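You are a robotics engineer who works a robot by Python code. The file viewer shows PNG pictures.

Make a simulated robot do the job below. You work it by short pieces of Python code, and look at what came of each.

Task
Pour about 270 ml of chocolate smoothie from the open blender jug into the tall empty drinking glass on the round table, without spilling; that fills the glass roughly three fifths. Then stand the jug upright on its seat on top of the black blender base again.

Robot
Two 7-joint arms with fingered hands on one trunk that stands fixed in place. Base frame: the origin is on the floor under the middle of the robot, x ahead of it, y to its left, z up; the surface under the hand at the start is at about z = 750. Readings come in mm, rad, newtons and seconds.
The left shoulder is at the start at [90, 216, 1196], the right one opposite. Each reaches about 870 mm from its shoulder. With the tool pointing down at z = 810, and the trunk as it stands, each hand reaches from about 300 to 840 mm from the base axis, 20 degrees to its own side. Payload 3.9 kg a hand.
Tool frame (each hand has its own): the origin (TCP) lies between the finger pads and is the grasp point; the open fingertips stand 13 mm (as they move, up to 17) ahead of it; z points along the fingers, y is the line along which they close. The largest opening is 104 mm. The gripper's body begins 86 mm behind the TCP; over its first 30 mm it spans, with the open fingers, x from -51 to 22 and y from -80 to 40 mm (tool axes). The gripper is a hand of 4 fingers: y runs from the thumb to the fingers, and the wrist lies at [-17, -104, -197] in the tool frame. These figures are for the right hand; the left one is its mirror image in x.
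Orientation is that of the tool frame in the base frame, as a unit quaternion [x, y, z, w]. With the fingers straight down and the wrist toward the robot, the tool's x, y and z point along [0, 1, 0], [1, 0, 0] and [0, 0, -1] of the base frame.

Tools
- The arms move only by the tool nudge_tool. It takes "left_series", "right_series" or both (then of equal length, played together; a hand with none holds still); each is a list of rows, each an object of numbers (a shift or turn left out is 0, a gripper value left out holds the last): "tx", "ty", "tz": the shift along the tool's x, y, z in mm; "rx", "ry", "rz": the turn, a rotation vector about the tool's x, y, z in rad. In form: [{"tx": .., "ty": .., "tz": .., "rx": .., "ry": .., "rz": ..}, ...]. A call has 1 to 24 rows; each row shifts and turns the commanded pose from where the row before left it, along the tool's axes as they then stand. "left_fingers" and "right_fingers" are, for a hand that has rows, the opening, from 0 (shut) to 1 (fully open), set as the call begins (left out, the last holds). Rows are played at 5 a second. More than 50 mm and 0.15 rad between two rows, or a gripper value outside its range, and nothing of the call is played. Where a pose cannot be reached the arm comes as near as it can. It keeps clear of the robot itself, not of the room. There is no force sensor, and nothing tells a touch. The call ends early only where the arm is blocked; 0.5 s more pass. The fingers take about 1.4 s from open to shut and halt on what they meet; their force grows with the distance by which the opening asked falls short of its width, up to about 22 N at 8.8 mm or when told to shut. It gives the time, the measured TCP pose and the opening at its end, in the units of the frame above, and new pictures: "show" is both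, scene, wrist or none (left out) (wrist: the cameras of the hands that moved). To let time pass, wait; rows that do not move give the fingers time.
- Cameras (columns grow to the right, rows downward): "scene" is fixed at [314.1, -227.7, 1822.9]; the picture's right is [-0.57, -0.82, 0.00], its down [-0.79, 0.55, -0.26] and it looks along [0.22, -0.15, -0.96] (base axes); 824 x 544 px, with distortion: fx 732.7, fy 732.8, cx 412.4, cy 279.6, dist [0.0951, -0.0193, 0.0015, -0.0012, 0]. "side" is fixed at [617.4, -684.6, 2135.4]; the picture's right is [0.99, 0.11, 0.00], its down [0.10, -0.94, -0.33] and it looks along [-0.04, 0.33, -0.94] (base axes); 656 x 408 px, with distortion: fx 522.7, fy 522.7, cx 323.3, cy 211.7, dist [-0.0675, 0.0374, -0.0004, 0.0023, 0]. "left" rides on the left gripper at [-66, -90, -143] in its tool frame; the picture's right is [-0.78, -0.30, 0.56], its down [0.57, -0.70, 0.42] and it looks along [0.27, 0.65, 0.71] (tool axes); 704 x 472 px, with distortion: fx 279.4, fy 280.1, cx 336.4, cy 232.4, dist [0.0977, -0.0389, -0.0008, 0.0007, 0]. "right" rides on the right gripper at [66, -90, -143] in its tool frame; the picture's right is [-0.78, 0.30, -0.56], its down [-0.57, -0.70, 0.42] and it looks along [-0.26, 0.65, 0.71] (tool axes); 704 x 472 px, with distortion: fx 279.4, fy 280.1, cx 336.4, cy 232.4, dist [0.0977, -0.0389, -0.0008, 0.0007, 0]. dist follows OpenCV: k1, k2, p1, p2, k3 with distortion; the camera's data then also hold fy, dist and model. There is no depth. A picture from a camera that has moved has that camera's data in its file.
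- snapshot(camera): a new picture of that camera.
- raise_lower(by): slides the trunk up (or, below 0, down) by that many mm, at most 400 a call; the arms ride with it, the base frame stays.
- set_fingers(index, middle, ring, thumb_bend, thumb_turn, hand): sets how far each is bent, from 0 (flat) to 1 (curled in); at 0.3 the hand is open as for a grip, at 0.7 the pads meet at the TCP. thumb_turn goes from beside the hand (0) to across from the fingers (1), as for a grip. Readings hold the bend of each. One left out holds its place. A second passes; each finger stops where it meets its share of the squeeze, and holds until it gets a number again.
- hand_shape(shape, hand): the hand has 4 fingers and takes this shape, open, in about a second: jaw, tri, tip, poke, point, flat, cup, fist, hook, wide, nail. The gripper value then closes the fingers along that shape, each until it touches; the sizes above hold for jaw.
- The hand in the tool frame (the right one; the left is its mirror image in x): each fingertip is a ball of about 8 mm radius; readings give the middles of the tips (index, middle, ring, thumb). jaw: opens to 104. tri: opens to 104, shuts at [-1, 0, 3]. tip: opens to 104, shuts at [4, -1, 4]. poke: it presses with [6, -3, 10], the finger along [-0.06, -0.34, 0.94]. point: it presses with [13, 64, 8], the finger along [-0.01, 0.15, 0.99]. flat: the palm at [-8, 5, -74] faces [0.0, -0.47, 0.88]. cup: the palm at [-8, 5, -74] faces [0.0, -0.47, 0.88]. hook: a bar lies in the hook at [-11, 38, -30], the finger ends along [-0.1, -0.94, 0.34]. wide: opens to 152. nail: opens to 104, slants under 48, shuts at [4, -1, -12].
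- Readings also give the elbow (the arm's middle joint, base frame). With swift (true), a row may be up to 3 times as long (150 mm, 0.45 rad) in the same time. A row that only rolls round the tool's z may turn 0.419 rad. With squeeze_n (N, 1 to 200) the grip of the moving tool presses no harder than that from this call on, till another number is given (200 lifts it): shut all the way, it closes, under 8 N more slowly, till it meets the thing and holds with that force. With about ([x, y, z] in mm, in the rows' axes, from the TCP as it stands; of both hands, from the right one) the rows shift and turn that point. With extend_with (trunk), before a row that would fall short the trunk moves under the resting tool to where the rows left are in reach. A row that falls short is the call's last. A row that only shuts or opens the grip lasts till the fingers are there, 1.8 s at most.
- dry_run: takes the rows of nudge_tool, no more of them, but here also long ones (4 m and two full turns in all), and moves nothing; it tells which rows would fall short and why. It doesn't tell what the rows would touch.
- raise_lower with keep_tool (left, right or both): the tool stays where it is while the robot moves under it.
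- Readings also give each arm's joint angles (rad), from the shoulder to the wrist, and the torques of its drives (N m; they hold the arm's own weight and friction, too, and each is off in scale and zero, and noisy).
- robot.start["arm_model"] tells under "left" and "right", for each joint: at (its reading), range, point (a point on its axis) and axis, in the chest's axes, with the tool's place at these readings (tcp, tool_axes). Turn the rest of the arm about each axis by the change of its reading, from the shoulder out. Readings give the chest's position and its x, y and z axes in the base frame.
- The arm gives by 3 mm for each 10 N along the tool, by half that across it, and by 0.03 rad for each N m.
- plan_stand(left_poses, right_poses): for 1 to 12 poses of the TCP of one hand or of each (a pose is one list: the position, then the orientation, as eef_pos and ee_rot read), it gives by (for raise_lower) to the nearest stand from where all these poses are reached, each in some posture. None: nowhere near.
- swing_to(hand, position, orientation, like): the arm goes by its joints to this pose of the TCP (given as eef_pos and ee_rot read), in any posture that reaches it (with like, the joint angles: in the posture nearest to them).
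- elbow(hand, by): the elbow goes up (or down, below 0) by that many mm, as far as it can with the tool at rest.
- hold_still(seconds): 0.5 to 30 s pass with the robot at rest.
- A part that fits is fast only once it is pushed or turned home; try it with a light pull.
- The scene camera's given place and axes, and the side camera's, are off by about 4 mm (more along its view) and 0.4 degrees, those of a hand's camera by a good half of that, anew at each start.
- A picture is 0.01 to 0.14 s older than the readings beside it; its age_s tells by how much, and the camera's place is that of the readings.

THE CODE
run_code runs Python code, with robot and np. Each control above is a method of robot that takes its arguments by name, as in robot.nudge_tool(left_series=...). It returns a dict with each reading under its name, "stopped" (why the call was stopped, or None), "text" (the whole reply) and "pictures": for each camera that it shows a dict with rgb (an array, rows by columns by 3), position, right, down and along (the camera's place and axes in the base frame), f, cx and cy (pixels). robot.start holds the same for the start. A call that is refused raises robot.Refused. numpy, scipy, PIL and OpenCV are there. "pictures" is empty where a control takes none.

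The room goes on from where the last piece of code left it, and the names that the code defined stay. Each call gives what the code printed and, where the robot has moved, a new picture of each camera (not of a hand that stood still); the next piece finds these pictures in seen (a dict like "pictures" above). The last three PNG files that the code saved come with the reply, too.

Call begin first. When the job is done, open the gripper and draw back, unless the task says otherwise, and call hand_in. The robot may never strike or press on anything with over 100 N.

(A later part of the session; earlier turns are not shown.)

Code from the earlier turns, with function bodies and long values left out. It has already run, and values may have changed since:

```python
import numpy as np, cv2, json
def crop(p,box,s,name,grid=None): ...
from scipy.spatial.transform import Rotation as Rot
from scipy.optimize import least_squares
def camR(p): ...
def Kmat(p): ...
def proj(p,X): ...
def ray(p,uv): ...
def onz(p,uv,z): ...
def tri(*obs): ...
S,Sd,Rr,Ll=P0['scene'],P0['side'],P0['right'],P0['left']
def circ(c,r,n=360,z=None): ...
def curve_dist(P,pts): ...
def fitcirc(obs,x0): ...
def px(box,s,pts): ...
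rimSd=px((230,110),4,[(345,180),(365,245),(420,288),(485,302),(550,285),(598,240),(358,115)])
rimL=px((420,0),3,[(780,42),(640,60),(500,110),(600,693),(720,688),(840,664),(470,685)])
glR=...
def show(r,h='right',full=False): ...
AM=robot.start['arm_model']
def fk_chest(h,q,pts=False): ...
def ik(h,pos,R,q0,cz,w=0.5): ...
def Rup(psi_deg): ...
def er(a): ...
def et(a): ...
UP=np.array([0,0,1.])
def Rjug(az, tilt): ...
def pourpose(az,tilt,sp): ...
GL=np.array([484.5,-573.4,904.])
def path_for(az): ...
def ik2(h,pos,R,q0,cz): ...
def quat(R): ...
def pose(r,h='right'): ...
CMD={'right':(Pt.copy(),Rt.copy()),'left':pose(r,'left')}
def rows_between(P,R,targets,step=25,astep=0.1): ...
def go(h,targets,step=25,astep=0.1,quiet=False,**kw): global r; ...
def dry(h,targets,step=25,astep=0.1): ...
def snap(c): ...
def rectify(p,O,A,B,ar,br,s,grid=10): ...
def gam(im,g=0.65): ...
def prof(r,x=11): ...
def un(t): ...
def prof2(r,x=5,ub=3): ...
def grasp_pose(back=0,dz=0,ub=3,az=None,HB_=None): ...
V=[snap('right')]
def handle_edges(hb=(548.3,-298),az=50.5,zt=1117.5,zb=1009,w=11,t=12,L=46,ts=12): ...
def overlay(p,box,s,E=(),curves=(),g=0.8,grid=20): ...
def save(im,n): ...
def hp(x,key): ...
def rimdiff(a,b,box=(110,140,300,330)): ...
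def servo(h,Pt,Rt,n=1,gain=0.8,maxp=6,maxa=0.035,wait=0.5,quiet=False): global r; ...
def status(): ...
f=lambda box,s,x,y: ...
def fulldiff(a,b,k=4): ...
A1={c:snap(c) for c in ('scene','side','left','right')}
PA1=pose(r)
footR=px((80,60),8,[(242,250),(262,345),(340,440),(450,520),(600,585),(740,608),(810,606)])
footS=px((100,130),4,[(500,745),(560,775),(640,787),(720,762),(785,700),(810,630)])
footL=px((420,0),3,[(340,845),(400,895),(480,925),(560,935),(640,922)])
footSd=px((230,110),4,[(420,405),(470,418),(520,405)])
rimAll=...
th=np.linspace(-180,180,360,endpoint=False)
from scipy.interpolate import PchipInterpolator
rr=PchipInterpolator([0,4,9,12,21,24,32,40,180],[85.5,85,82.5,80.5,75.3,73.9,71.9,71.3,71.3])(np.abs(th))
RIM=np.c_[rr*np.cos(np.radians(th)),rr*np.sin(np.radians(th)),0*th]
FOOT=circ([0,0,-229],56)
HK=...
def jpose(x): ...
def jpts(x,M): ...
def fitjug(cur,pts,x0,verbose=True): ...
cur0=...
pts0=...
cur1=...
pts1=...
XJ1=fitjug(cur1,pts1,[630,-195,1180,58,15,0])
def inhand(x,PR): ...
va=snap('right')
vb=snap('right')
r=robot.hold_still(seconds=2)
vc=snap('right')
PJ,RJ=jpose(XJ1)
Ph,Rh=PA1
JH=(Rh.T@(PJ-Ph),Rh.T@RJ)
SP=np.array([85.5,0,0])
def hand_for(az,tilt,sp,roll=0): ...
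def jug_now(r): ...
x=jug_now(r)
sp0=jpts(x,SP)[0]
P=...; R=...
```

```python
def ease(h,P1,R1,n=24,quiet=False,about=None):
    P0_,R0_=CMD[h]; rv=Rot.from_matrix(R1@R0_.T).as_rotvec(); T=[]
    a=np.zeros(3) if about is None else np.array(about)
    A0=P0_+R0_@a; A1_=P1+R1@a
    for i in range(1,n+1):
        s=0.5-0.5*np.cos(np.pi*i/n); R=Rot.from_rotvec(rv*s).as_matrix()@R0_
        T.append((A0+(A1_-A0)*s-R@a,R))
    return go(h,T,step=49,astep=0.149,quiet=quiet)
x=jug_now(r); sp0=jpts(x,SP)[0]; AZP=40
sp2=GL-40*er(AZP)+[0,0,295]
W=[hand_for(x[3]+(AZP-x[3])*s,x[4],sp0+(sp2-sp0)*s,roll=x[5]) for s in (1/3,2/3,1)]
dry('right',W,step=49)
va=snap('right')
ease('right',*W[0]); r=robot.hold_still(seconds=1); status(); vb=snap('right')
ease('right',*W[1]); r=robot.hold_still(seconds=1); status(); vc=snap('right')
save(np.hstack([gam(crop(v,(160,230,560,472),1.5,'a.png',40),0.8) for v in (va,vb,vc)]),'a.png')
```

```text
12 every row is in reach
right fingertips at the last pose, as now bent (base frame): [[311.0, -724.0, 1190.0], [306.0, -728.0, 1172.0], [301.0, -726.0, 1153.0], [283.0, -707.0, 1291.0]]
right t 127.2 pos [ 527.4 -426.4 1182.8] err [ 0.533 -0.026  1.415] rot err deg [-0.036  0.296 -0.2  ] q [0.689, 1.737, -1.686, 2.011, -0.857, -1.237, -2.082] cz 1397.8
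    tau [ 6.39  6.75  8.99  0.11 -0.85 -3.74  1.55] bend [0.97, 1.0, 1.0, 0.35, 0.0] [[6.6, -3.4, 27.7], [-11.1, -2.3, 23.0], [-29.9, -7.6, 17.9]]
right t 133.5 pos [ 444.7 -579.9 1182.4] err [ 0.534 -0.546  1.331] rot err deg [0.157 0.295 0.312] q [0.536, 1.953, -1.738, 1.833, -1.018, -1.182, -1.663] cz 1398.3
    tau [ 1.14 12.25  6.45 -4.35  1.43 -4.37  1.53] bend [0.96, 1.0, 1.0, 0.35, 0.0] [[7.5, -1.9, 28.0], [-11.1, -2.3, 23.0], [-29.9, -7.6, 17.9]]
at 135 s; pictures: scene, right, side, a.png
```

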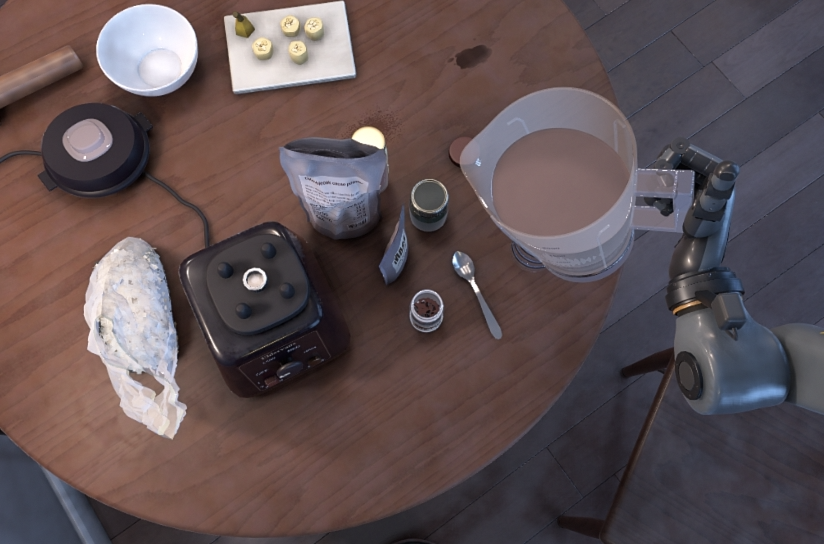

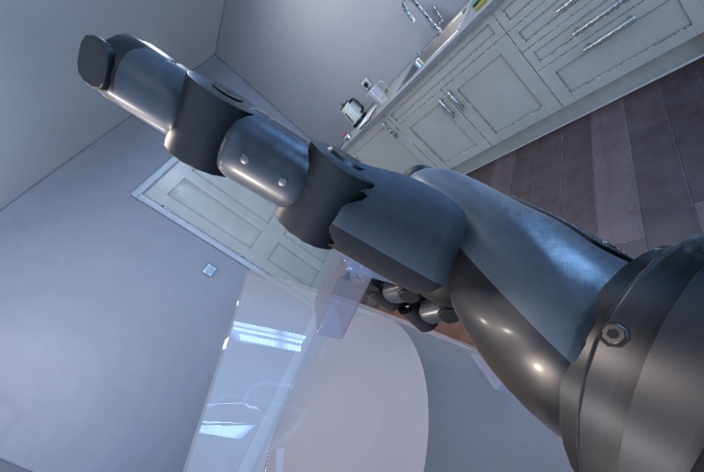

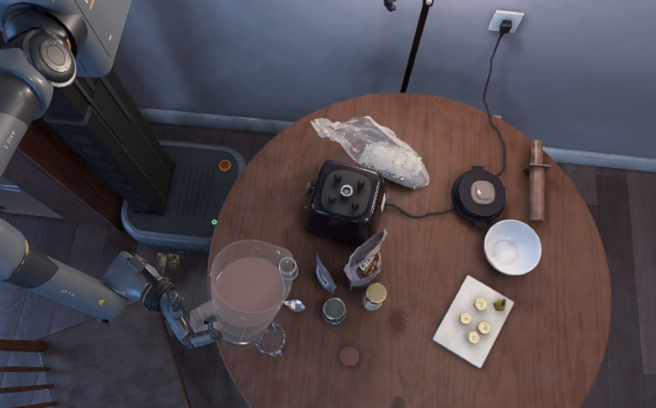

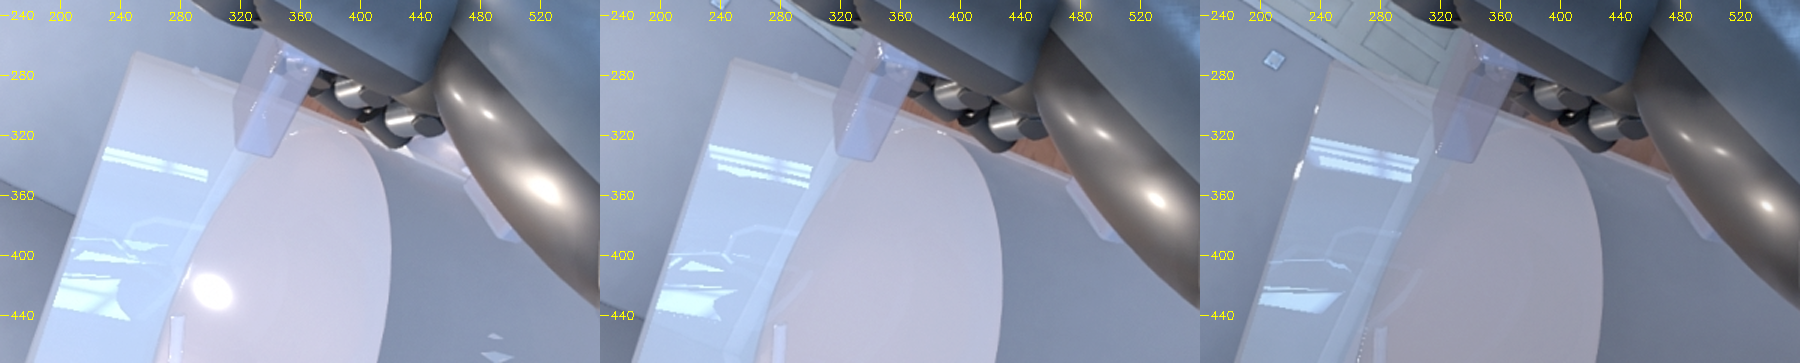

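```python
SEAT={c:snap(c) for c in ('scene','side','left')}
ease('right',*W[2]); r=robot.hold_still(seconds=1); status()
A2={c:snap(c) for c in ('scene','side','right')}; PA2=pose(r)
# left camera mount
Pl,Rl=pose(r,'left'); l_=snap('left')
LC=(Rl.T@(l_['position']-Pl),Rl.T@camR(l_).T); print(LC, r['left_joint angles'],Pl)
cz=r['chest position'][2]; ql=np.array(r['left_joint angles'])
res=[]
for cpos in ([380,-300,1020],[420,-330,1020],[350,-330,1000],[330,-260,1050],[450,-300,1080]):
    cpos=np.array(cpos,float); d=GL-[0,0,50]-cpos; d/=np.linalg.norm(d)
    for uv in ((560,330),(520,150),(600,250),(450,100)):
        n=np.array([(uv[0]-336.4)/279.4,(uv[1]-232.4)/280,1]); n/=np.linalg.norm(n); dt=LC[1]@n
        R0=Rot.align_vectors([d],[dt])[0].as_matrix()
        for roll in range(0,360,30):
            R=Rot.from_rotvec(d*np.radians(roll)).as_matrix()@R0; P=cpos-R@LC[0]
            wr=P+R@np.array([17,-104,-197])
            if np.linalg.norm(wr-[90,216,cz+23])>690: continue
            q,e,m=ik2('left',P,R,ql,cz)
            if e<1 and m>0.1: res.append((cpos,uv,roll,P,R,q,m))
print(len(res))
for a in res: print(a[0],a[1],a[2],'tcp',a[3].round(),'q',a[5].round(2),round(a[6],2))
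```

```text
right t 140.4 pos [ 362.2 -729.7 1181. ] err [-0.191  0.932  0.246] rot err deg [ 0.263  0.108 -0.047] q [0.396, 1.951, -1.806, 1.47, -1.073, -1.164, -1.257] cz 1399.3
    tau [-2.49 18.51  3.39 -9.57  3.36 -4.06  1.55] bend [0.96, 0.99, 1.0, 0.35, 0.0] [[7.5, -1.9, 28.0], [-11.1, -2.3, 23.0], [-29.9, -7.6, 17.9]]
(array([ -66.818,  -91.009, -144.056]), array([[-0.776,  0.571,  0.268],
       [-0.295, -0.704,  0.647],
       [ 0.558,  0.423,  0.714]])) [1.77, 0.714, -1.08, 1.321, -1.888, 1.557, -2.183] [ 608.5  -35.1 1406.4]
10
[ 330. -260. 1050.] (520, 150) 210 tcp [ 274. -396.  940.] q [ 0.37 -0.25 -1.15  0.91 -2.38  0.45 -0.93] 0.15
[ 330. -260. 1050.] (520, 150) 240 tcp [ 299. -357.  898.] q [ 0.49 -0.18 -1.21  0.93 -2.56  0.5  -1.1 ] 0.22
[ 330. -260. 1050.] (520, 150) 270 tcp [ 346. -322.  878.] q [ 0.78 -0.11 -1.44  0.95 -2.68  0.52 -1.06] 0.18
[ 330. -260. 1050.] (600, 250) 120 tcp [ 303. -441. 1046.] q [ 0.96 -0.24 -1.7   1.01 -0.61  0.04 -0.34] 0.16
[ 330. -260. 1050.] (600, 250) 180 tcp [ 268. -390.  936.] q [ 0.5  -0.28 -1.22  0.97 -2.51  0.73 -0.21] 0.12
[ 330. -260. 1050.] (600, 250) 210 tcp [ 296. -349.  894.] q [ 0.6  -0.22 -1.32  1.   -2.73  0.79 -0.33] 0.13
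[ 330. -260. 1050.] (450, 100) 0 tcp [ 355. -318.  878.] q [ 0.79 -0.13 -1.41  0.78 -2.19  0.39 -2.  ] 0.27
[ 330. -260. 1050.] (450, 100) 30 tcp [ 411. -298.  890.] q [ 0.99 -0.11 -1.48  0.84 -2.45  0.48 -2.03] 0.29
[ 330. -260. 1050.] (450, 100) 60 tcp [ 461. -296.  927.] q [ 1.19 -0.14 -1.59  0.9  -2.65  0.57 -2.08] 0.21
[ 330. -260. 1050.] (450, 100) 330 tcp [ 305. -352.  894.] q [ 0.63 -0.17 -1.38  0.74 -1.86  0.3  -2.  ] 0.23
at 141 s; pictures: scene, right, side
```

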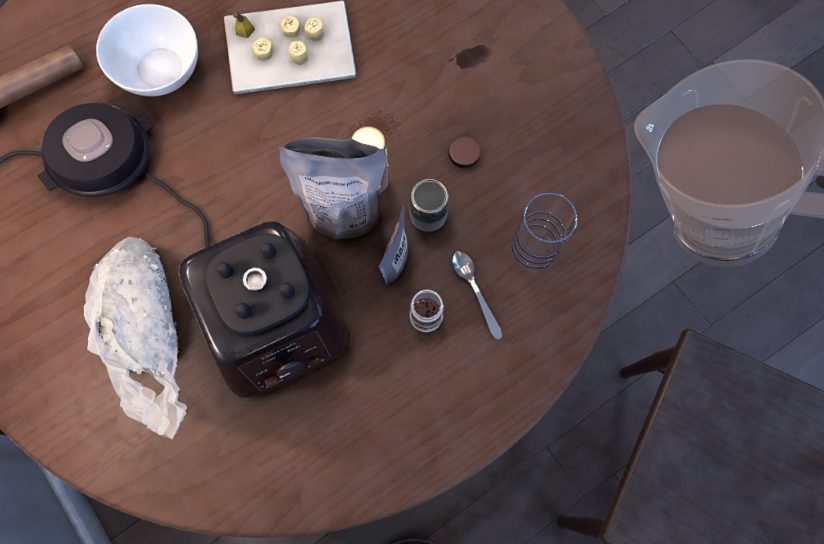

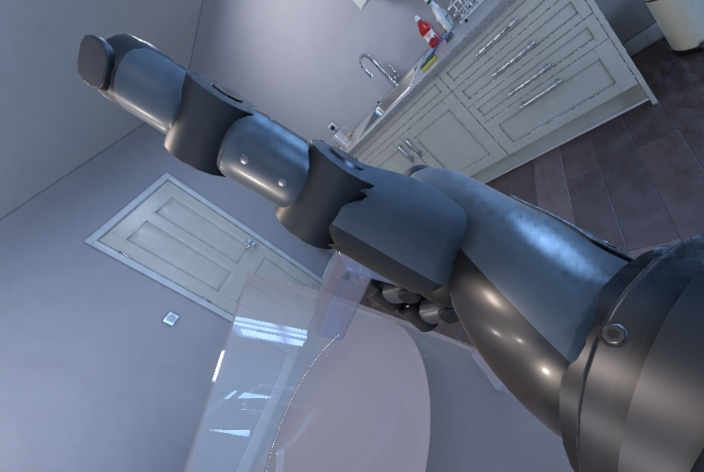

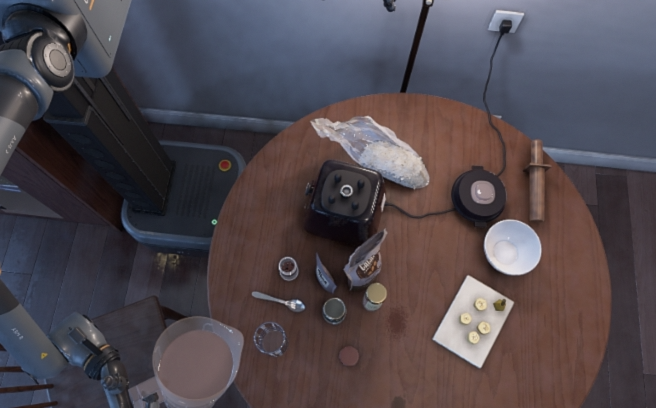

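```python
rgl=np.array(AM['left']['range'])
def left_search(cz,seed,uv,elev=24):
    n=np.array([(uv[0]-336.4)/279.4,(uv[1]-232.4)/280,1]); n/=np.linalg.norm(n); dt=LC[1]@n
    tgt=GL-[0,0,55]
    def f(q):
        P,R,pts,_=fk_chest('left',q,True); P=P+[0,0,cz]; c=P+R@LC[0]; d=tgt-c; L=np.linalg.norm(d); d/=L
        el=np.degrees(np.arcsin(-d[2])); pts=pts+[0,0,cz]
        tips=np.array([P+R@np.array(t) for t in ([0,65,10],[40,65,10],[0,-65,10])])
        mar=np.minimum(q-rgl[:,0],rgl[:,1]-q)
        return np.r_[200*(R@dt-d),0.03*(L-200),1.0*max(0,el-elev),np.maximum(0,900-tips[:,2]),np.maximum(0,tips[:,0]-470),np.maximum(0,-430-tips[:,1]),200*np.maximum(0,0.22-mar),200*max(0,0.45-q[3]),max(0,240-pts[3][0])*0.3,max(0,pts[5][0]-440),0.3*(q-ql)]
    s=least_squares(f,seed,bounds=(rgl[:,0],rgl[:,1]),max_nfev=80); q=s.x
    P,R,pts,_=fk_chest('left',q,True); P=P+[0,0,cz]; c=P+R@LC[0]; d=tgt-c
    return s.cost,q,P,R,c,np.linalg.norm(d),np.degrees(np.arcsin(-d[2]/np.linalg.norm(d))),pts[3]+[0,0,cz],pts[5]+[0,0,cz]
LS={}
for cz_ in (1399,1320):
    for uv in ((560,330),(520,150),(600,250),(450,100),(480,300)):
        o=min((left_search(cz_,np.array(sd),uv) for sd in ([0.99,-0.11,-1.48,0.84,-2.45,0.48,-2.03],[0.78,-0.11,-1.44,0.95,-2.6,0.52,-1.06],[1.2,0,-1.5,0.9,-1,0.9,-2])),key=lambda o:o[0]); LS[cz_,uv]=o
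        print(cz_,uv,'cost',round(o[0]),'q',o[1].round(2),'tcp',o[2].round(),'cam',o[4].round(),'L',round(o[5]),'el',round(o[6]),'elbow',o[7].round(),'wrist',o[8].round())
```

```text
1399 (560, 330) cost 17 q [ 0.92 -0.18 -1.73  0.74 -0.62  0.52 -0.72] tcp [ 338. -369.  945.] cam [ 423. -212.  986.] L 391 el 20 elbow [ 276.  113. 1215.] wrist [ 369. -183. 1065.]
1399 (520, 150) cost 14 q [ 0.9  -0.18 -1.77  0.85  0.28  0.42 -1.79] tcp [ 368. -399. 1013.] cam [ 443. -232. 1002.] L 376 el 24 elbow [ 272.  114. 1210.] wrist [ 375. -179. 1051.]
1399 (600, 250) cost 14 q [ 0.93 -0.18 -1.79  0.81 -0.14  0.5  -1.16] tcp [ 333. -390.  985.] cam [ 421. -230.  990.] L 377 el 22 elbow [ 277.  113. 1216.] wrist [ 370. -184. 1062.]
1399 (450, 100) cost 16 q [ 0.9  -0.18 -1.81  0.87  0.7   0.49 -2.38] tcp [ 388. -390. 1028.] cam [ 458. -222. 1006.] L 386 el 24 elbow [ 272.  114. 1211.] wrist [ 378. -167. 1030.]
1399 (480, 300) cost 18 q [ 0.95 -0.18 -1.86  0.92  0.42  0.21 -1.26] tcp [ 370. -385.  954.] cam [ 400. -205.  962.] L 395 el 17 elbow [ 279.  112. 1218.] wrist [ 358. -184. 1050.]
1320 (560, 330) cost 11 q [ 1.04 -0.18 -1.74  0.83 -0.3   0.51 -0.75] tcp [ 347. -402.  937.] cam [ 427. -238.  947.] L 355 el 16 elbow [ 294.  105. 1160.] wrist [ 384. -202. 1030.]
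1320 (520, 150) cost 10 q [ 0.9  -0.18 -1.62  0.81 -0.41  0.46 -1.62] tcp [ 350. -407.  958.] cam [ 452. -259.  990.] L 346 el 24 elbow [ 276.  112. 1136.] wrist [ 381. -193. 1014.]
1320 (600, 250) cost 13 q [ 1.02 -0.08 -1.64  0.98 -0.75  0.49 -0.81] tcp [ 328. -386.  953.] cam [ 431. -239.  992.] L 367 el 23 elbow [ 306.  131. 1160.] wrist [ 369. -190. 1053.]
1320 (450, 100) cost 11 q [ 0.94 -0.18 -1.75  0.79  0.17  0.55 -2.34] tcp [ 364. -395.  972.] cam [ 470. -248.  995.] L 356 el 24 elbow [ 280.  111. 1141.] wrist [ 402. -176.  986.]
1320 (480, 300) cost 13 q [ 1.08 -0.18 -1.62  0.78 -0.71  0.47 -0.42] tcp [ 392. -399.  944.] cam [ 455. -231.  981.] L 368 el 21 elbow [ 301.  101. 1172.] wrist [ 399. -209. 1061.]
at 141 s; pictures: none, as the robot has not moved
```

```python
o=LS[1399,(600,250)]; qL,PL,RL=o[1],o[2],o[3]
PLh=PL+[30,50,170]
qh,e,m=ik2('left',PLh,RL,qL,cz); print(qh,e,m)
LEFT_HOME=(pose(r,'left'),r['left_joint angles'])
try:
    r=robot.swing_to(hand='left',position=PLh.tolist(),orientation=quat(RL),like=qh.tolist()); show(r,'left',True); CMD['left']=(PLh,RL)
    status(); print(pose(r)[0])
    dry('left',[(PL,RL)])
except robot.Refused as e: print('refused',e)
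```

```text
[ 1.291  0.242 -1.682  1.466 -0.241  0.347 -0.776] 0.04641267145084412 0.6432842593648024
t 144.1 stopped None left pos [365.9, -343.6, 1153.0] rot [0.345, -0.612, 0.668, 0.247] w 104.1
   bend [0.3, 0.3, 0.3, 0.3, 0.98] tips [[-12.0, 58.8, 3.3], [10.9, 60.3, 3.6], [34.9, 59.5, -0.1], [0.2, -60.4, 1.2]]
   q [1.25, 0.23, -1.669, 1.436, -0.298, 0.363, -0.759] tau [15.22, 1.9, 7.57, 2.39, 0.56, -0.12, 0.37] elbow [359.7, 197.9, 1319.4] chest [2.6, -3.8, 1409.7]
    tau [-2.5  18.4   3.13 -9.55  3.29 -4.08  1.53] bend [0.96, 0.99, 1.0, 0.35, 0.0] [[7.5, -1.9, 28.0], [-11.1, -2.3, 23.0], [-29.9, -7.6, 17.9]]
[ 362.4 -729.7 1180.9]
8 every row is in reach
left fingertips at the last pose, as now bent (base frame): [[297.0, -399.0, 937.0], [281.0, -403.0, 954.0], [265.0, -401.0, 972.0], [378.0, -383.0, 1023.0]]
at 144 s; pictures: scene, left, side
```

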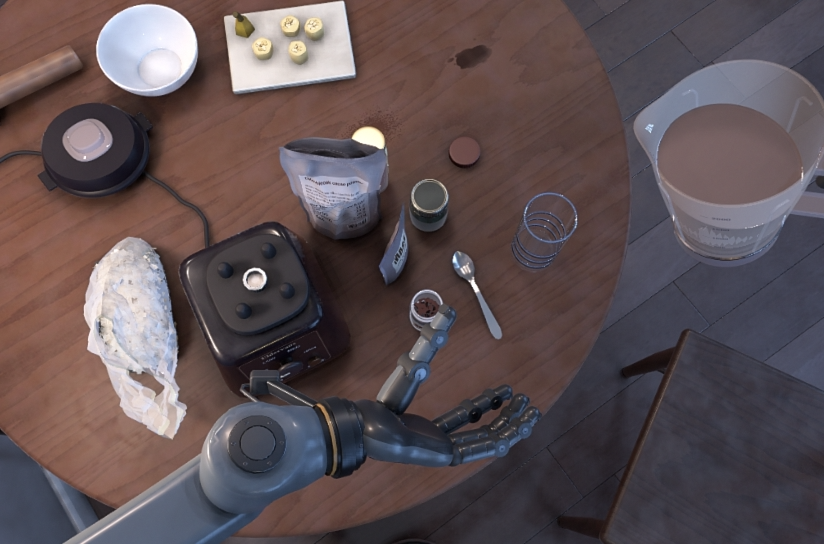

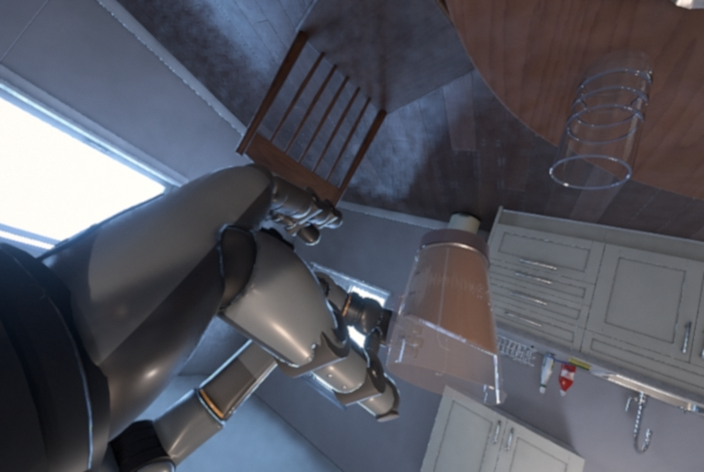

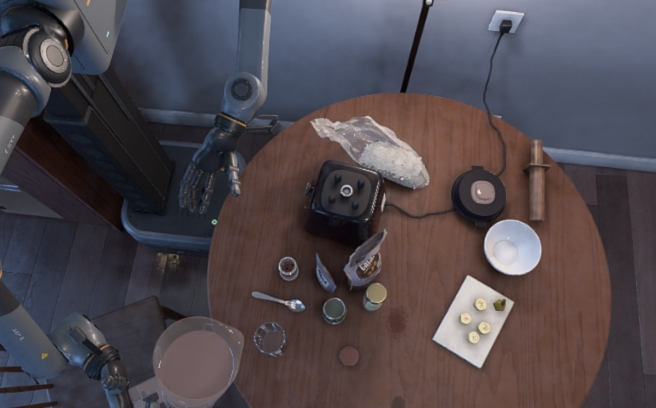

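```python
LH=snap('left')
ease('left',PL,RL,n=16); r=robot.hold_still(seconds=1); show(r,'left',True); status(); print(pose(r)[0])
L2=snap('left'); G0={c:snap(c) for c in ('scene','side')}
def vcam(p,target,f=900,size=(700,800)):
    # upright virtual pinhole camera at the same place, looking at target
    a=np.array(target,float)-p['position']; a/=np.linalg.norm(a); rt=np.cross(a,UP); rt/=np.linalg.norm(rt); dn=np.cross(a,rt)
    w,h=size; xx,yy=np.meshgrid((np.arange(w)-w/2)/f,(np.arange(h)-h/2)/f)
    X=p['position']+300*(a+xx.reshape(-1,1)*rt+yy.reshape(-1,1)*dn)
    uv=proj(p,X).reshape(h,w,2).astype(np.float32)
    return dict(rgb=cv2.remap(p['rgb'],uv[...,0],uv[...,1],cv2.INTER_CUBIC),position=p['position'],right=rt,down=dn,along=a,f=f,fy=f,cx=w/2,cy=h/2,dist=np.zeros(5))
g1=vcam(L2,GL-[0,0,70],1800,(600,900)); g0=vcam(LH,GL-[0,0,70],2300,(600,900))
save(np.hstack([gam(crop(g,(0,0,600,900),1,'a.png',50),0.65) for g in (g1,g0)]),'a.png')
j1=vcam(L2,[370,-680,1080],1400,(900,900)); save(gam(crop(j1,(0,0,900,900),1,'b.png',50),0.65),'b.png')
save(np.hstack([gam(crop(G0['scene'],(495,180,595,285),8,'c.png',10),0.65),gam(crop(G0['scene'],(614,50,824,260),4,'c.png',20),0.65)]),'c.png')
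```

```text
left t 148.5 pos [ 332.9 -390.1  985.9] err [-0.09  -0.111  1.33 ] rot err deg [ 0.161 -0.111 -0.025] q [0.885, -0.187, -1.761, 0.78, -0.216, 0.52, -1.143] cz 1411.4
t 149.5 stopped None left pos [332.9, -390.5, 985.6] rot [0.346, -0.612, 0.667, 0.247] w 104.1
   bend [0.3, 0.3, 0.3, 0.3, 0.98] tips [[-12.0, 58.8, 3.3], [10.9, 60.3, 3.6], [34.9, 59.5, -0.1], [0.2, -60.4, 1.2]]
   q [0.883, -0.187, -1.761, 0.778, -0.215, 0.522, -1.143] tau [11.88, -5.31, 4.96, 3.46, 0.41, 0.33, 0.41] elbow [269.5, 114.8, 1217.8] chest [2.4, -3.8, 1411.4]
    tau [-2.39 18.6   3.03 -9.45  3.3  -4.07  1.53] bend [0.96, 0.99, 1.0, 0.35, 0.0] [[7.5, -1.9, 28.0], [-11.1, -2.3, 23.0], [-29.9, -7.6, 17.9]]
[ 362.2 -730.1 1180.8]
at 150 s; pictures: scene, left, side, a.png, b.png, c.png
```

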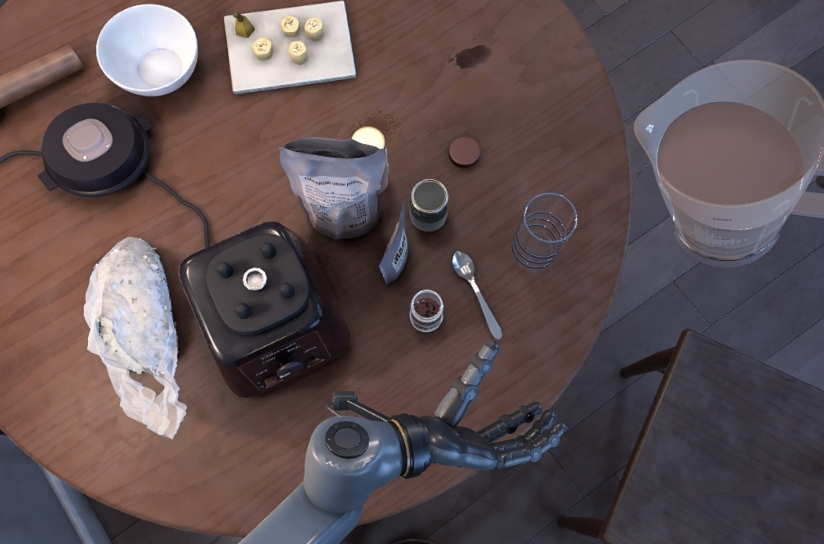

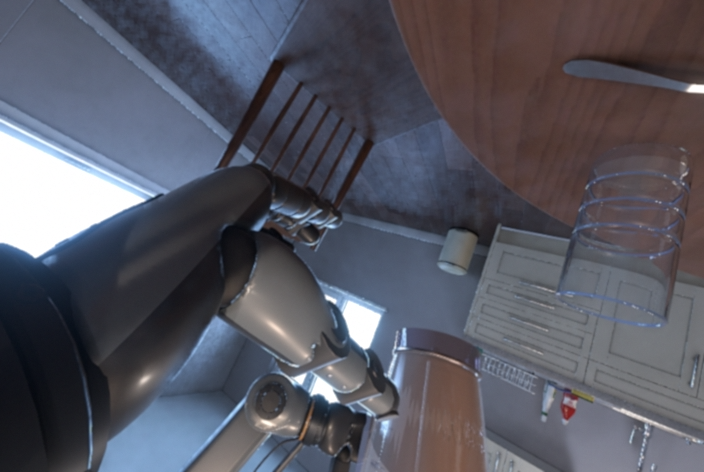

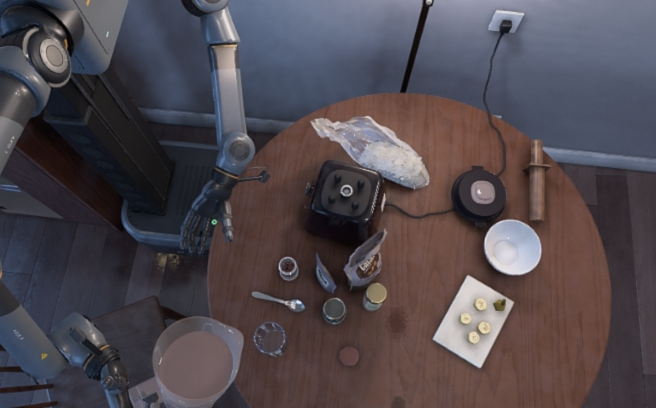

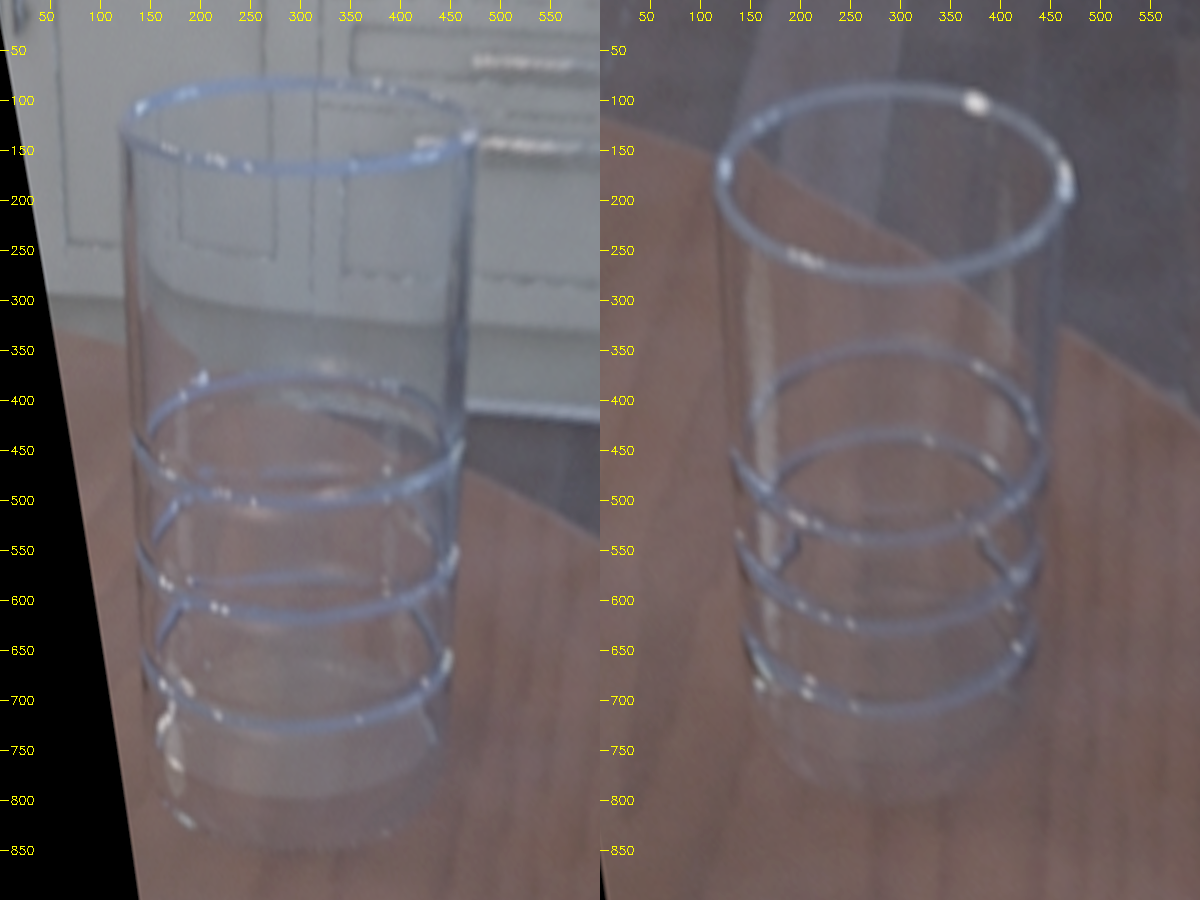

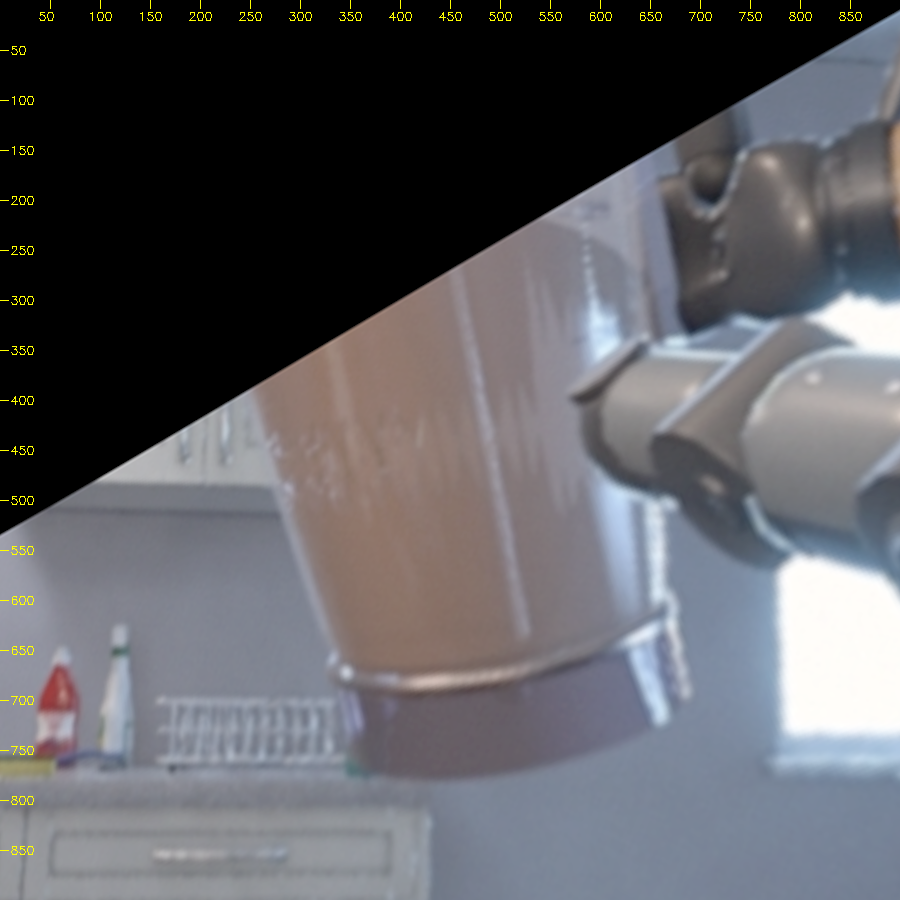

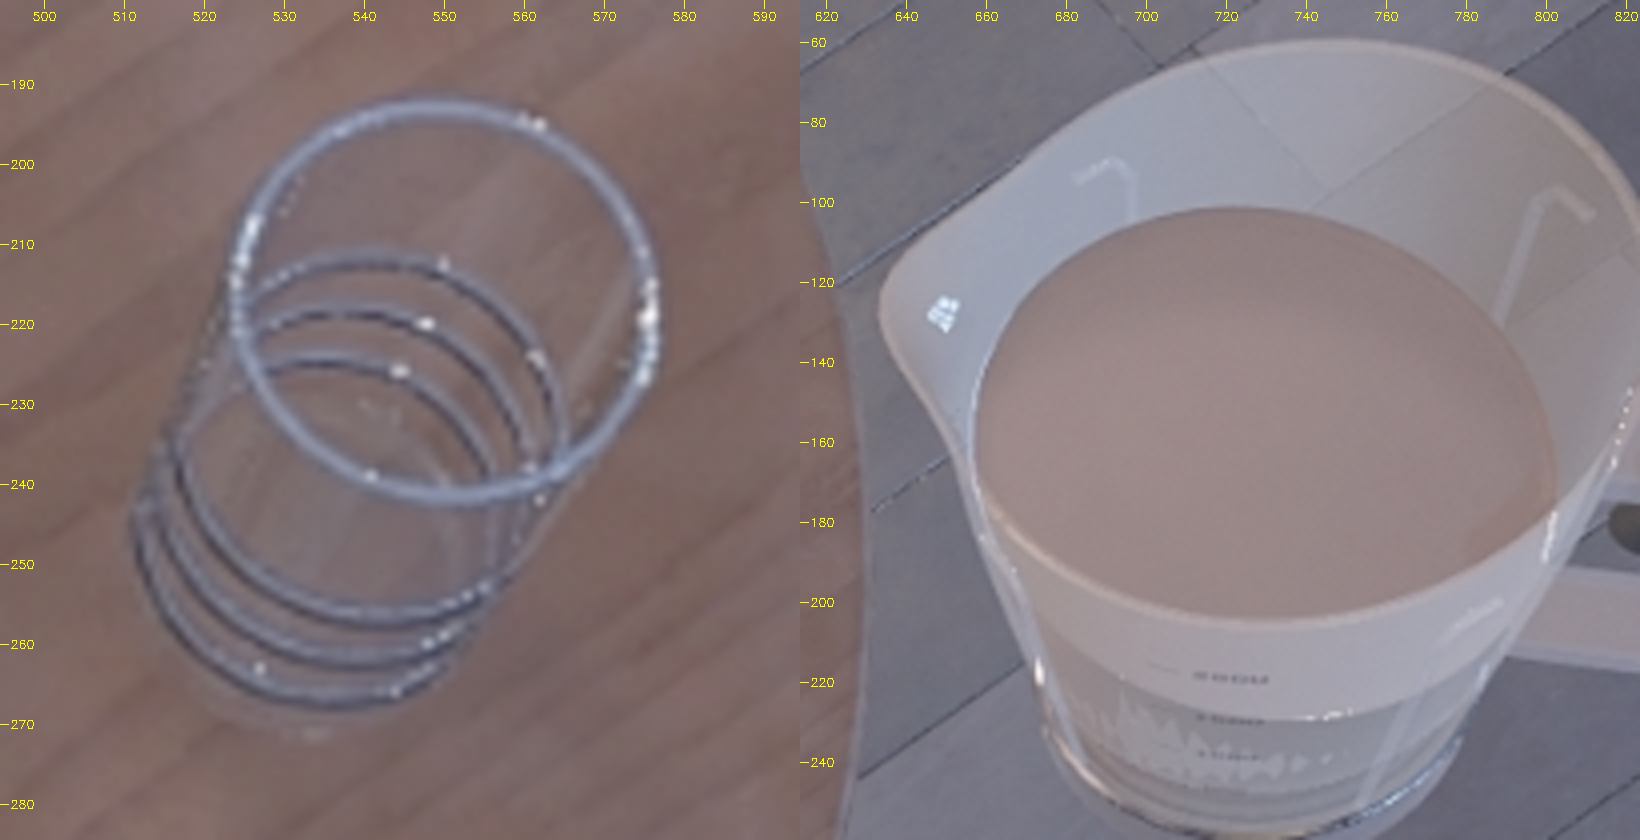

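```python
Gs=G0['scene']; sp_=lambda pts: px((495,180),8,pts)
rim1=[(125,130),(140,105),(200,88),(300,80),(400,92),(460,115),(475,135),(440,155),(370,166),(300,169),(220,162),(165,150)]
rim0=[(722-600,180),(735-600,145),(790-600,107),(900-600,88),(975-600,102),(1040-600,138),(1068-600,185),(1040-600,233),(970-600,265),(890-600,276),(805-600,260),(745-600,222)]
rimS2=sp_([(435,106),(340,130),(262,210),(237,300),(260,385),(330,455),(440,496),(540,480),(610,430),(650,330),(635,240),(580,160),(530,122)])
x,res=fitcirc([(g1,rim1),(g0,rim0)],[484,-573,904,35]); print('rim left only',x,np.abs(res).max())
x,res=fitcirc([(Gs,rimS2),(Rr,glR),(g1,rim1),(g0,rim0)],[484,-573,904,35]); print('rim all',x,res)
xs,_=fitcirc([(Gs,rimS2),(Rr,glR)],[484,-573,904,35]); print('rim scene+right',xs)
GLl,_=fitcirc([(g1,rim1),(g0,rim0)],[484,-573,904,35])
def ring(obs,z0,c=GLl):
    f=lambda v: np.concatenate([curve_dist(proj(p,circ([c[0],c[1],v[0]],v[1])),q) for p,q in obs])
    s=least_squares(f,[z0,33]); return s.x,np.abs(s.fun).max()
print('ring1',ring([(g1,[(135,438),(170,475),(230,496),(300,503),(370,497),(425,478),(460,445)]),(g0,[(735-600,460),(770-600,502),(830-600,533),(890-600,541),(960-600,530),(1020-600,497),(1045-600,460)])],840))
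print('ring2',ring([(g1,[(140,550),(168,585),(220,608),(300,618),(370,612),(420,595),(453,562)]),(g0,[(742-600,545),(775-600,588),(830-600,620),(890-600,630),(950-600,620),(1015-600,580)])],815))
print('ring3',ring([(g1,[(145,658),(175,693),(220,716),(300,728),(360,720),(415,700),(447,662)]),(g0,[(748-600,638),(775-600,680),(830-600,703),(890-600,713),(950-600,703),(1015-600,655)])],790))
print('inner bottom',ring([(g1,[(180,770),(240,792),(300,798),(370,790),(420,765)])],770))
print('bottom',ring([(g1,[(165,800),(187,823),(240,843),(300,850),(385,832),(430,800)]),(g0,[(800-600,775),(890-600,800),(960-600,785)])],757))
```

```text
rim left only [ 485.444 -575.121  904.218   34.443] 5.7
rim all [ 485.376 -574.514  904.447   34.39 ] [-0.9  0.   0.9  2.2  2.5  1.6  1.2  0.2 -0.7 -2.4 -3.  -2.3 -1.2 -0.5 -0.4 -0.2 -0.1  0.4  0.9  1.   0.6 -0.   0.2 -0.3 -2.3  1.2  1.6  2.4 -1.3 -4.2  6.
  4.5  1.4  0.4 -2.3 -3.8  3.1  3.4  1.7  0.6 -2.8 -4.9  0.9  0.  -1.8 -0.  -1.6 -3. ]
rim scene+right [ 487.042 -574.673  898.532   34.539]
ring1 (array([837.453,  34.806]), np.float64(6.4794137970643835))
ring2 (array([811.612,  34.685]), np.float64(7.415568579760366))
ring3 (array([785.818,  34.734]), np.float64(10.528399048221251))
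inner bottom (array([768.567,  35.342]), np.float64(1.2812911013619743))
bottom (array([753.968,  33.24 ]), np.float64(5.134380123374162))
at 150 s; pictures: none, as the robot has not moved
```

```python
GL=np.array([485.6,-574.7,904.3])
R2=snap('right'); PA2=pose(r)
cur2=[(Gs,RIM,px((614,50),4,[(x-800,y) for x,y in [(1340,42),(1200,58),(1100,108),(1000,180),(920,235),(882,300),(900,365),(950,445),(985,505),(1080,580),(1180,618),(1270,626),(1400,606),(1520,540),(1610,440),(1480,68),(1580,140)]])),
      (j1,FOOT,[(360,765),(440,779),(540,765),(620,742),(690,700)])]
x0=jug_now(r); print(x0)
XJ2=fitjug(cur2,[],x0)
def jugcurves(x): return [jpts(x,RIM),jpts(x,FOOT)]
def jugE(x): 
    k=lambda n:jpts(x,HK[n])[0]
    return [(k(a),k(b)) for a,b in (('TL','TR'),('TL','BL'),('TR','BR'),('BL','BR'),('TL','WTL'),('TR','WTR'),('WTL','WUL'),('BL','LBL'))]
j0=vcam(LH,[370,-680,1080],1400,(900,900))
save(overlay(j0,(0,0,900,900),1,jugE(XJ2),jugcurves(XJ2),g=0.65,grid=50),'a.png')
save(overlay(R2,(160,230,580,472),3,jugE(XJ2),jugcurves(XJ2)),'b.png')
save(overlay(G0['side'],(110,290,310,408),6,jugE(XJ2),jugcurves(XJ2)+[circ(GL,34.4)],g=0.65),'c.png')
```

```text
[ 390.33  -652.045 1220.43    40.022   14.186   -3.063]
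jug [ 399.2 -639.4 1210.    36.    19.3   -2.7] rms 1.09
at 150 s; pictures: a.png, b.png, c.png
```

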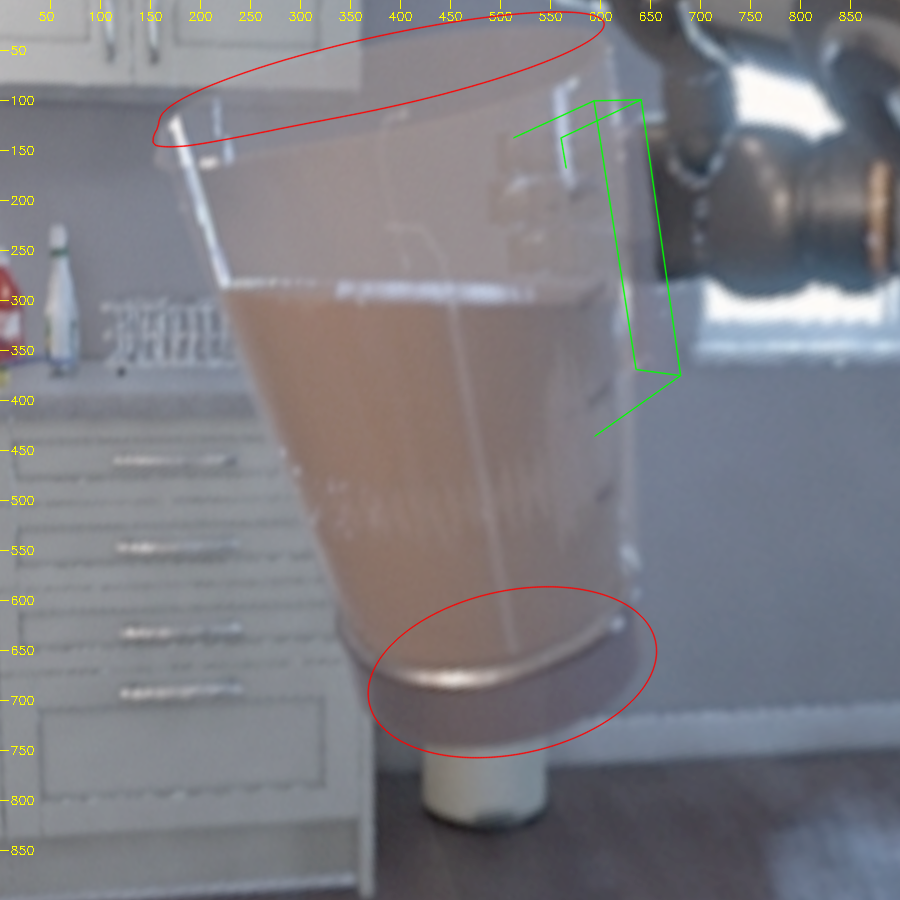

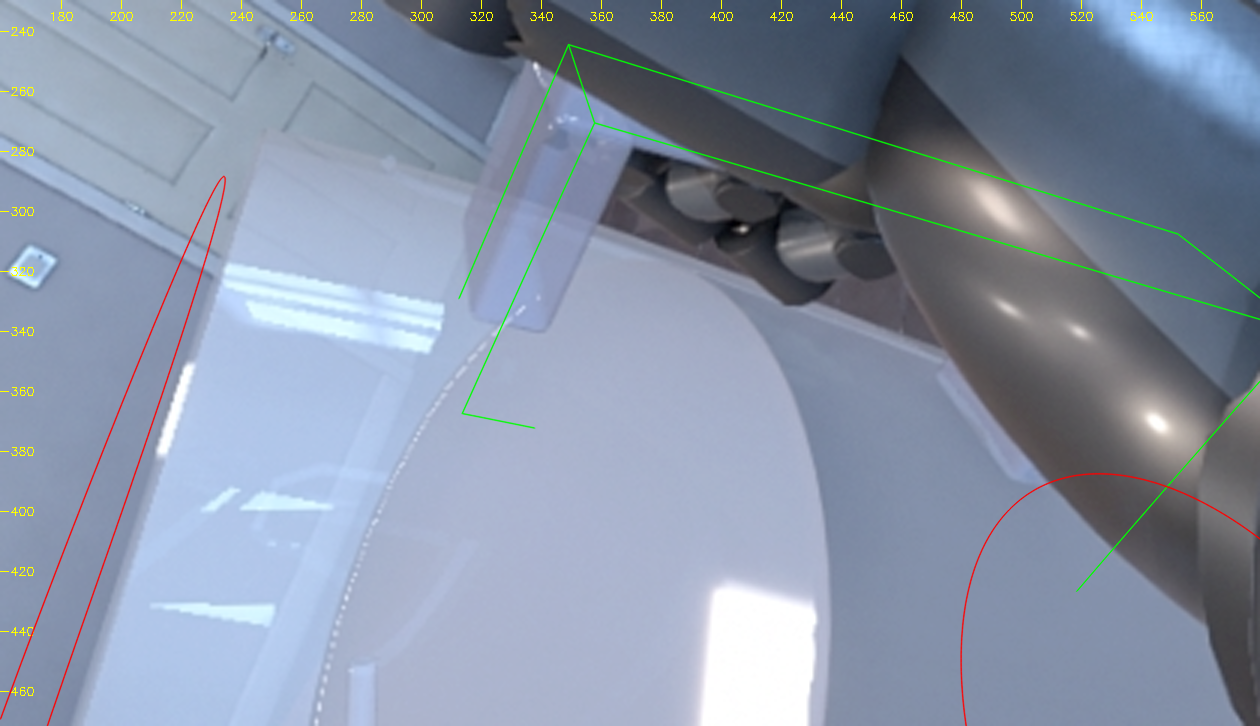

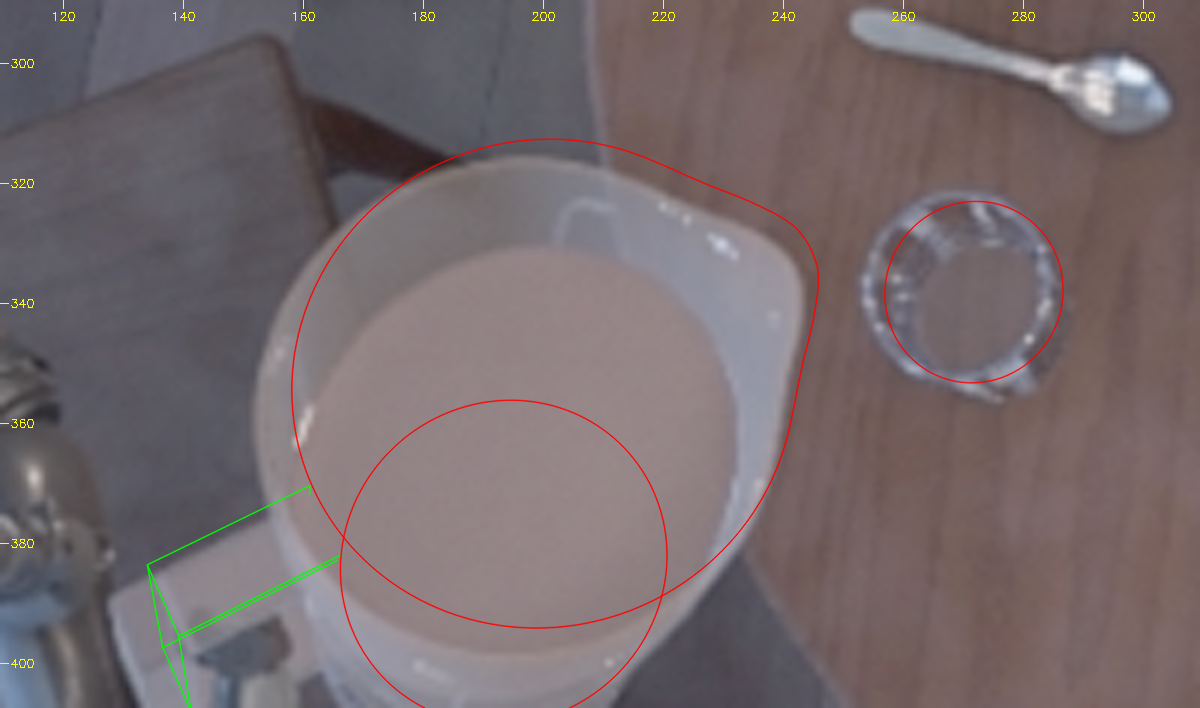

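```python
def shiftfit(p,X,pts):
    s=least_squares(lambda d:curve_dist(proj(p,X)+d,pts),[0,0]); return s.x,np.abs(s.fun).max()
gside=px((110,290),6,[(868,295),(890,232),(960,195),(1025,215),(1052,280),(1030,345),(960,380),(895,350)])
dS,_=shiftfit(Gs,circ(GL,34.4),rimS2); dD,_=shiftfit(G0['side'],circ(GL,34.4),gside); print(dS,dD)
def adj(p,d): q=dict(p); q['cx']=p['cx']+d[0]; q['cy']=p['cy']+d[1]; return q
cur2=[(adj(Gs,dS),RIM,cur2[0][2]),(j1,FOOT,[(360,765),(440,779),(540,765),(620,742),(690,700)]),
 (adj(G0['side'],dD),RIM,px((110,290),6,[(520,158),(420,175),(320,245),(262,370),(262,480),(320,580),(410,638),(520,656),(630,625),(720,550),(775,440),(800,320),(790,255),(720,215),(620,178)])),
 (j0,RIM,[(158,160),(200,168),(300,148),(400,122),(500,88)]),(j0,FOOT,[(380,730),(430,748),(520,742),(590,720)]),
 (R2,RIM,px((160,230),3,[(250,160),(200,330),(140,500),(85,680)]))]
pts2=[(R2,'WTL',px((160,230),3,[(472,315)])[0]),(R2,'WUL',px((160,230),3,[(543,333)])[0]),(R2,'LBL',px((160,230),3,[(1028,485)])[0]),(adj(G0['side'],dD),'TL',px((110,290),6,[(110,597)])[0])]
def fitjug(cur,pts,x0,verbose=True):
    def f(x):
        o=[curve_dist(proj(p,jpts(x,M)),q)*np.linalg.norm(x0[:3]-p['position'])/p['f'] for p,M,q in cur]
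        o+=[(proj(p,jpts(x,HK[k]))[0]-np.array(uv))*np.linalg.norm(jpts(x0,HK[k])[0]-p['position'])/p['f'] for p,k,uv in pts]
        return np.concatenate(o)
    s=least_squares(f,x0,loss='soft_l1',f_scale=1.5)
    if verbose: print('jug',s.x.round(1),'rms mm',np.sqrt((s.fun**2).mean()).round(2))
    return s.x
XJ2=fitjug(cur2,pts2,x0); inhand(XJ2,PA2)
save(overlay(j0,(0,0,900,900),1,jugE(XJ2),jugcurves(XJ2),g=0.65,grid=50),'a.png')
save(overlay(R2,(160,230,580,472),3,jugE(XJ2),jugcurves(XJ2)),'b.png')
save(overlay(adj(Gs,dS),(614,50,824,280),4,jugE(XJ2),jugcurves(XJ2),g=0.65),'c.png')
```

```text
[-2.139  1.186] [-2.02  -0.868]
jug [ 399.1 -645.5 1207.7   39.1   21.1   -3.5] rms mm 2.99
-43 [[26.5, -15.4, 18.7], [28.1, 6.7, 21.9], [23.3, 5.2, 35.0], [21.7, -16.9, 31.7]]
-60 [[10.6, -13.4, 13.1], [12.2, 8.7, 16.3], [7.4, 7.1, 29.4], [5.8, -15.0, 26.1]]
-85 [[-12.9, -10.5, 4.9], [-11.3, 11.6, 8.1], [-16.0, 10.1, 21.2], [-17.6, -12.0, 17.9]]
-105 [[-31.6, -8.1, -1.7], [-30.0, 14.0, 1.6], [-34.8, 12.4, 14.6], [-36.4, -9.7, 11.4]]
-125 [[-50.4, -5.8, -8.3], [-48.7, 16.3, -5.0], [-53.5, 14.8, 8.1], [-55.1, -7.3, 4.8]]
-156 [[-79.4, -2.1, -18.4], [-77.8, 20.0, -15.2], [-82.6, 18.4, -2.1], [-84.2, -3.7, -5.4]]
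at 150 s; pictures: a.png, b.png, c.png
```

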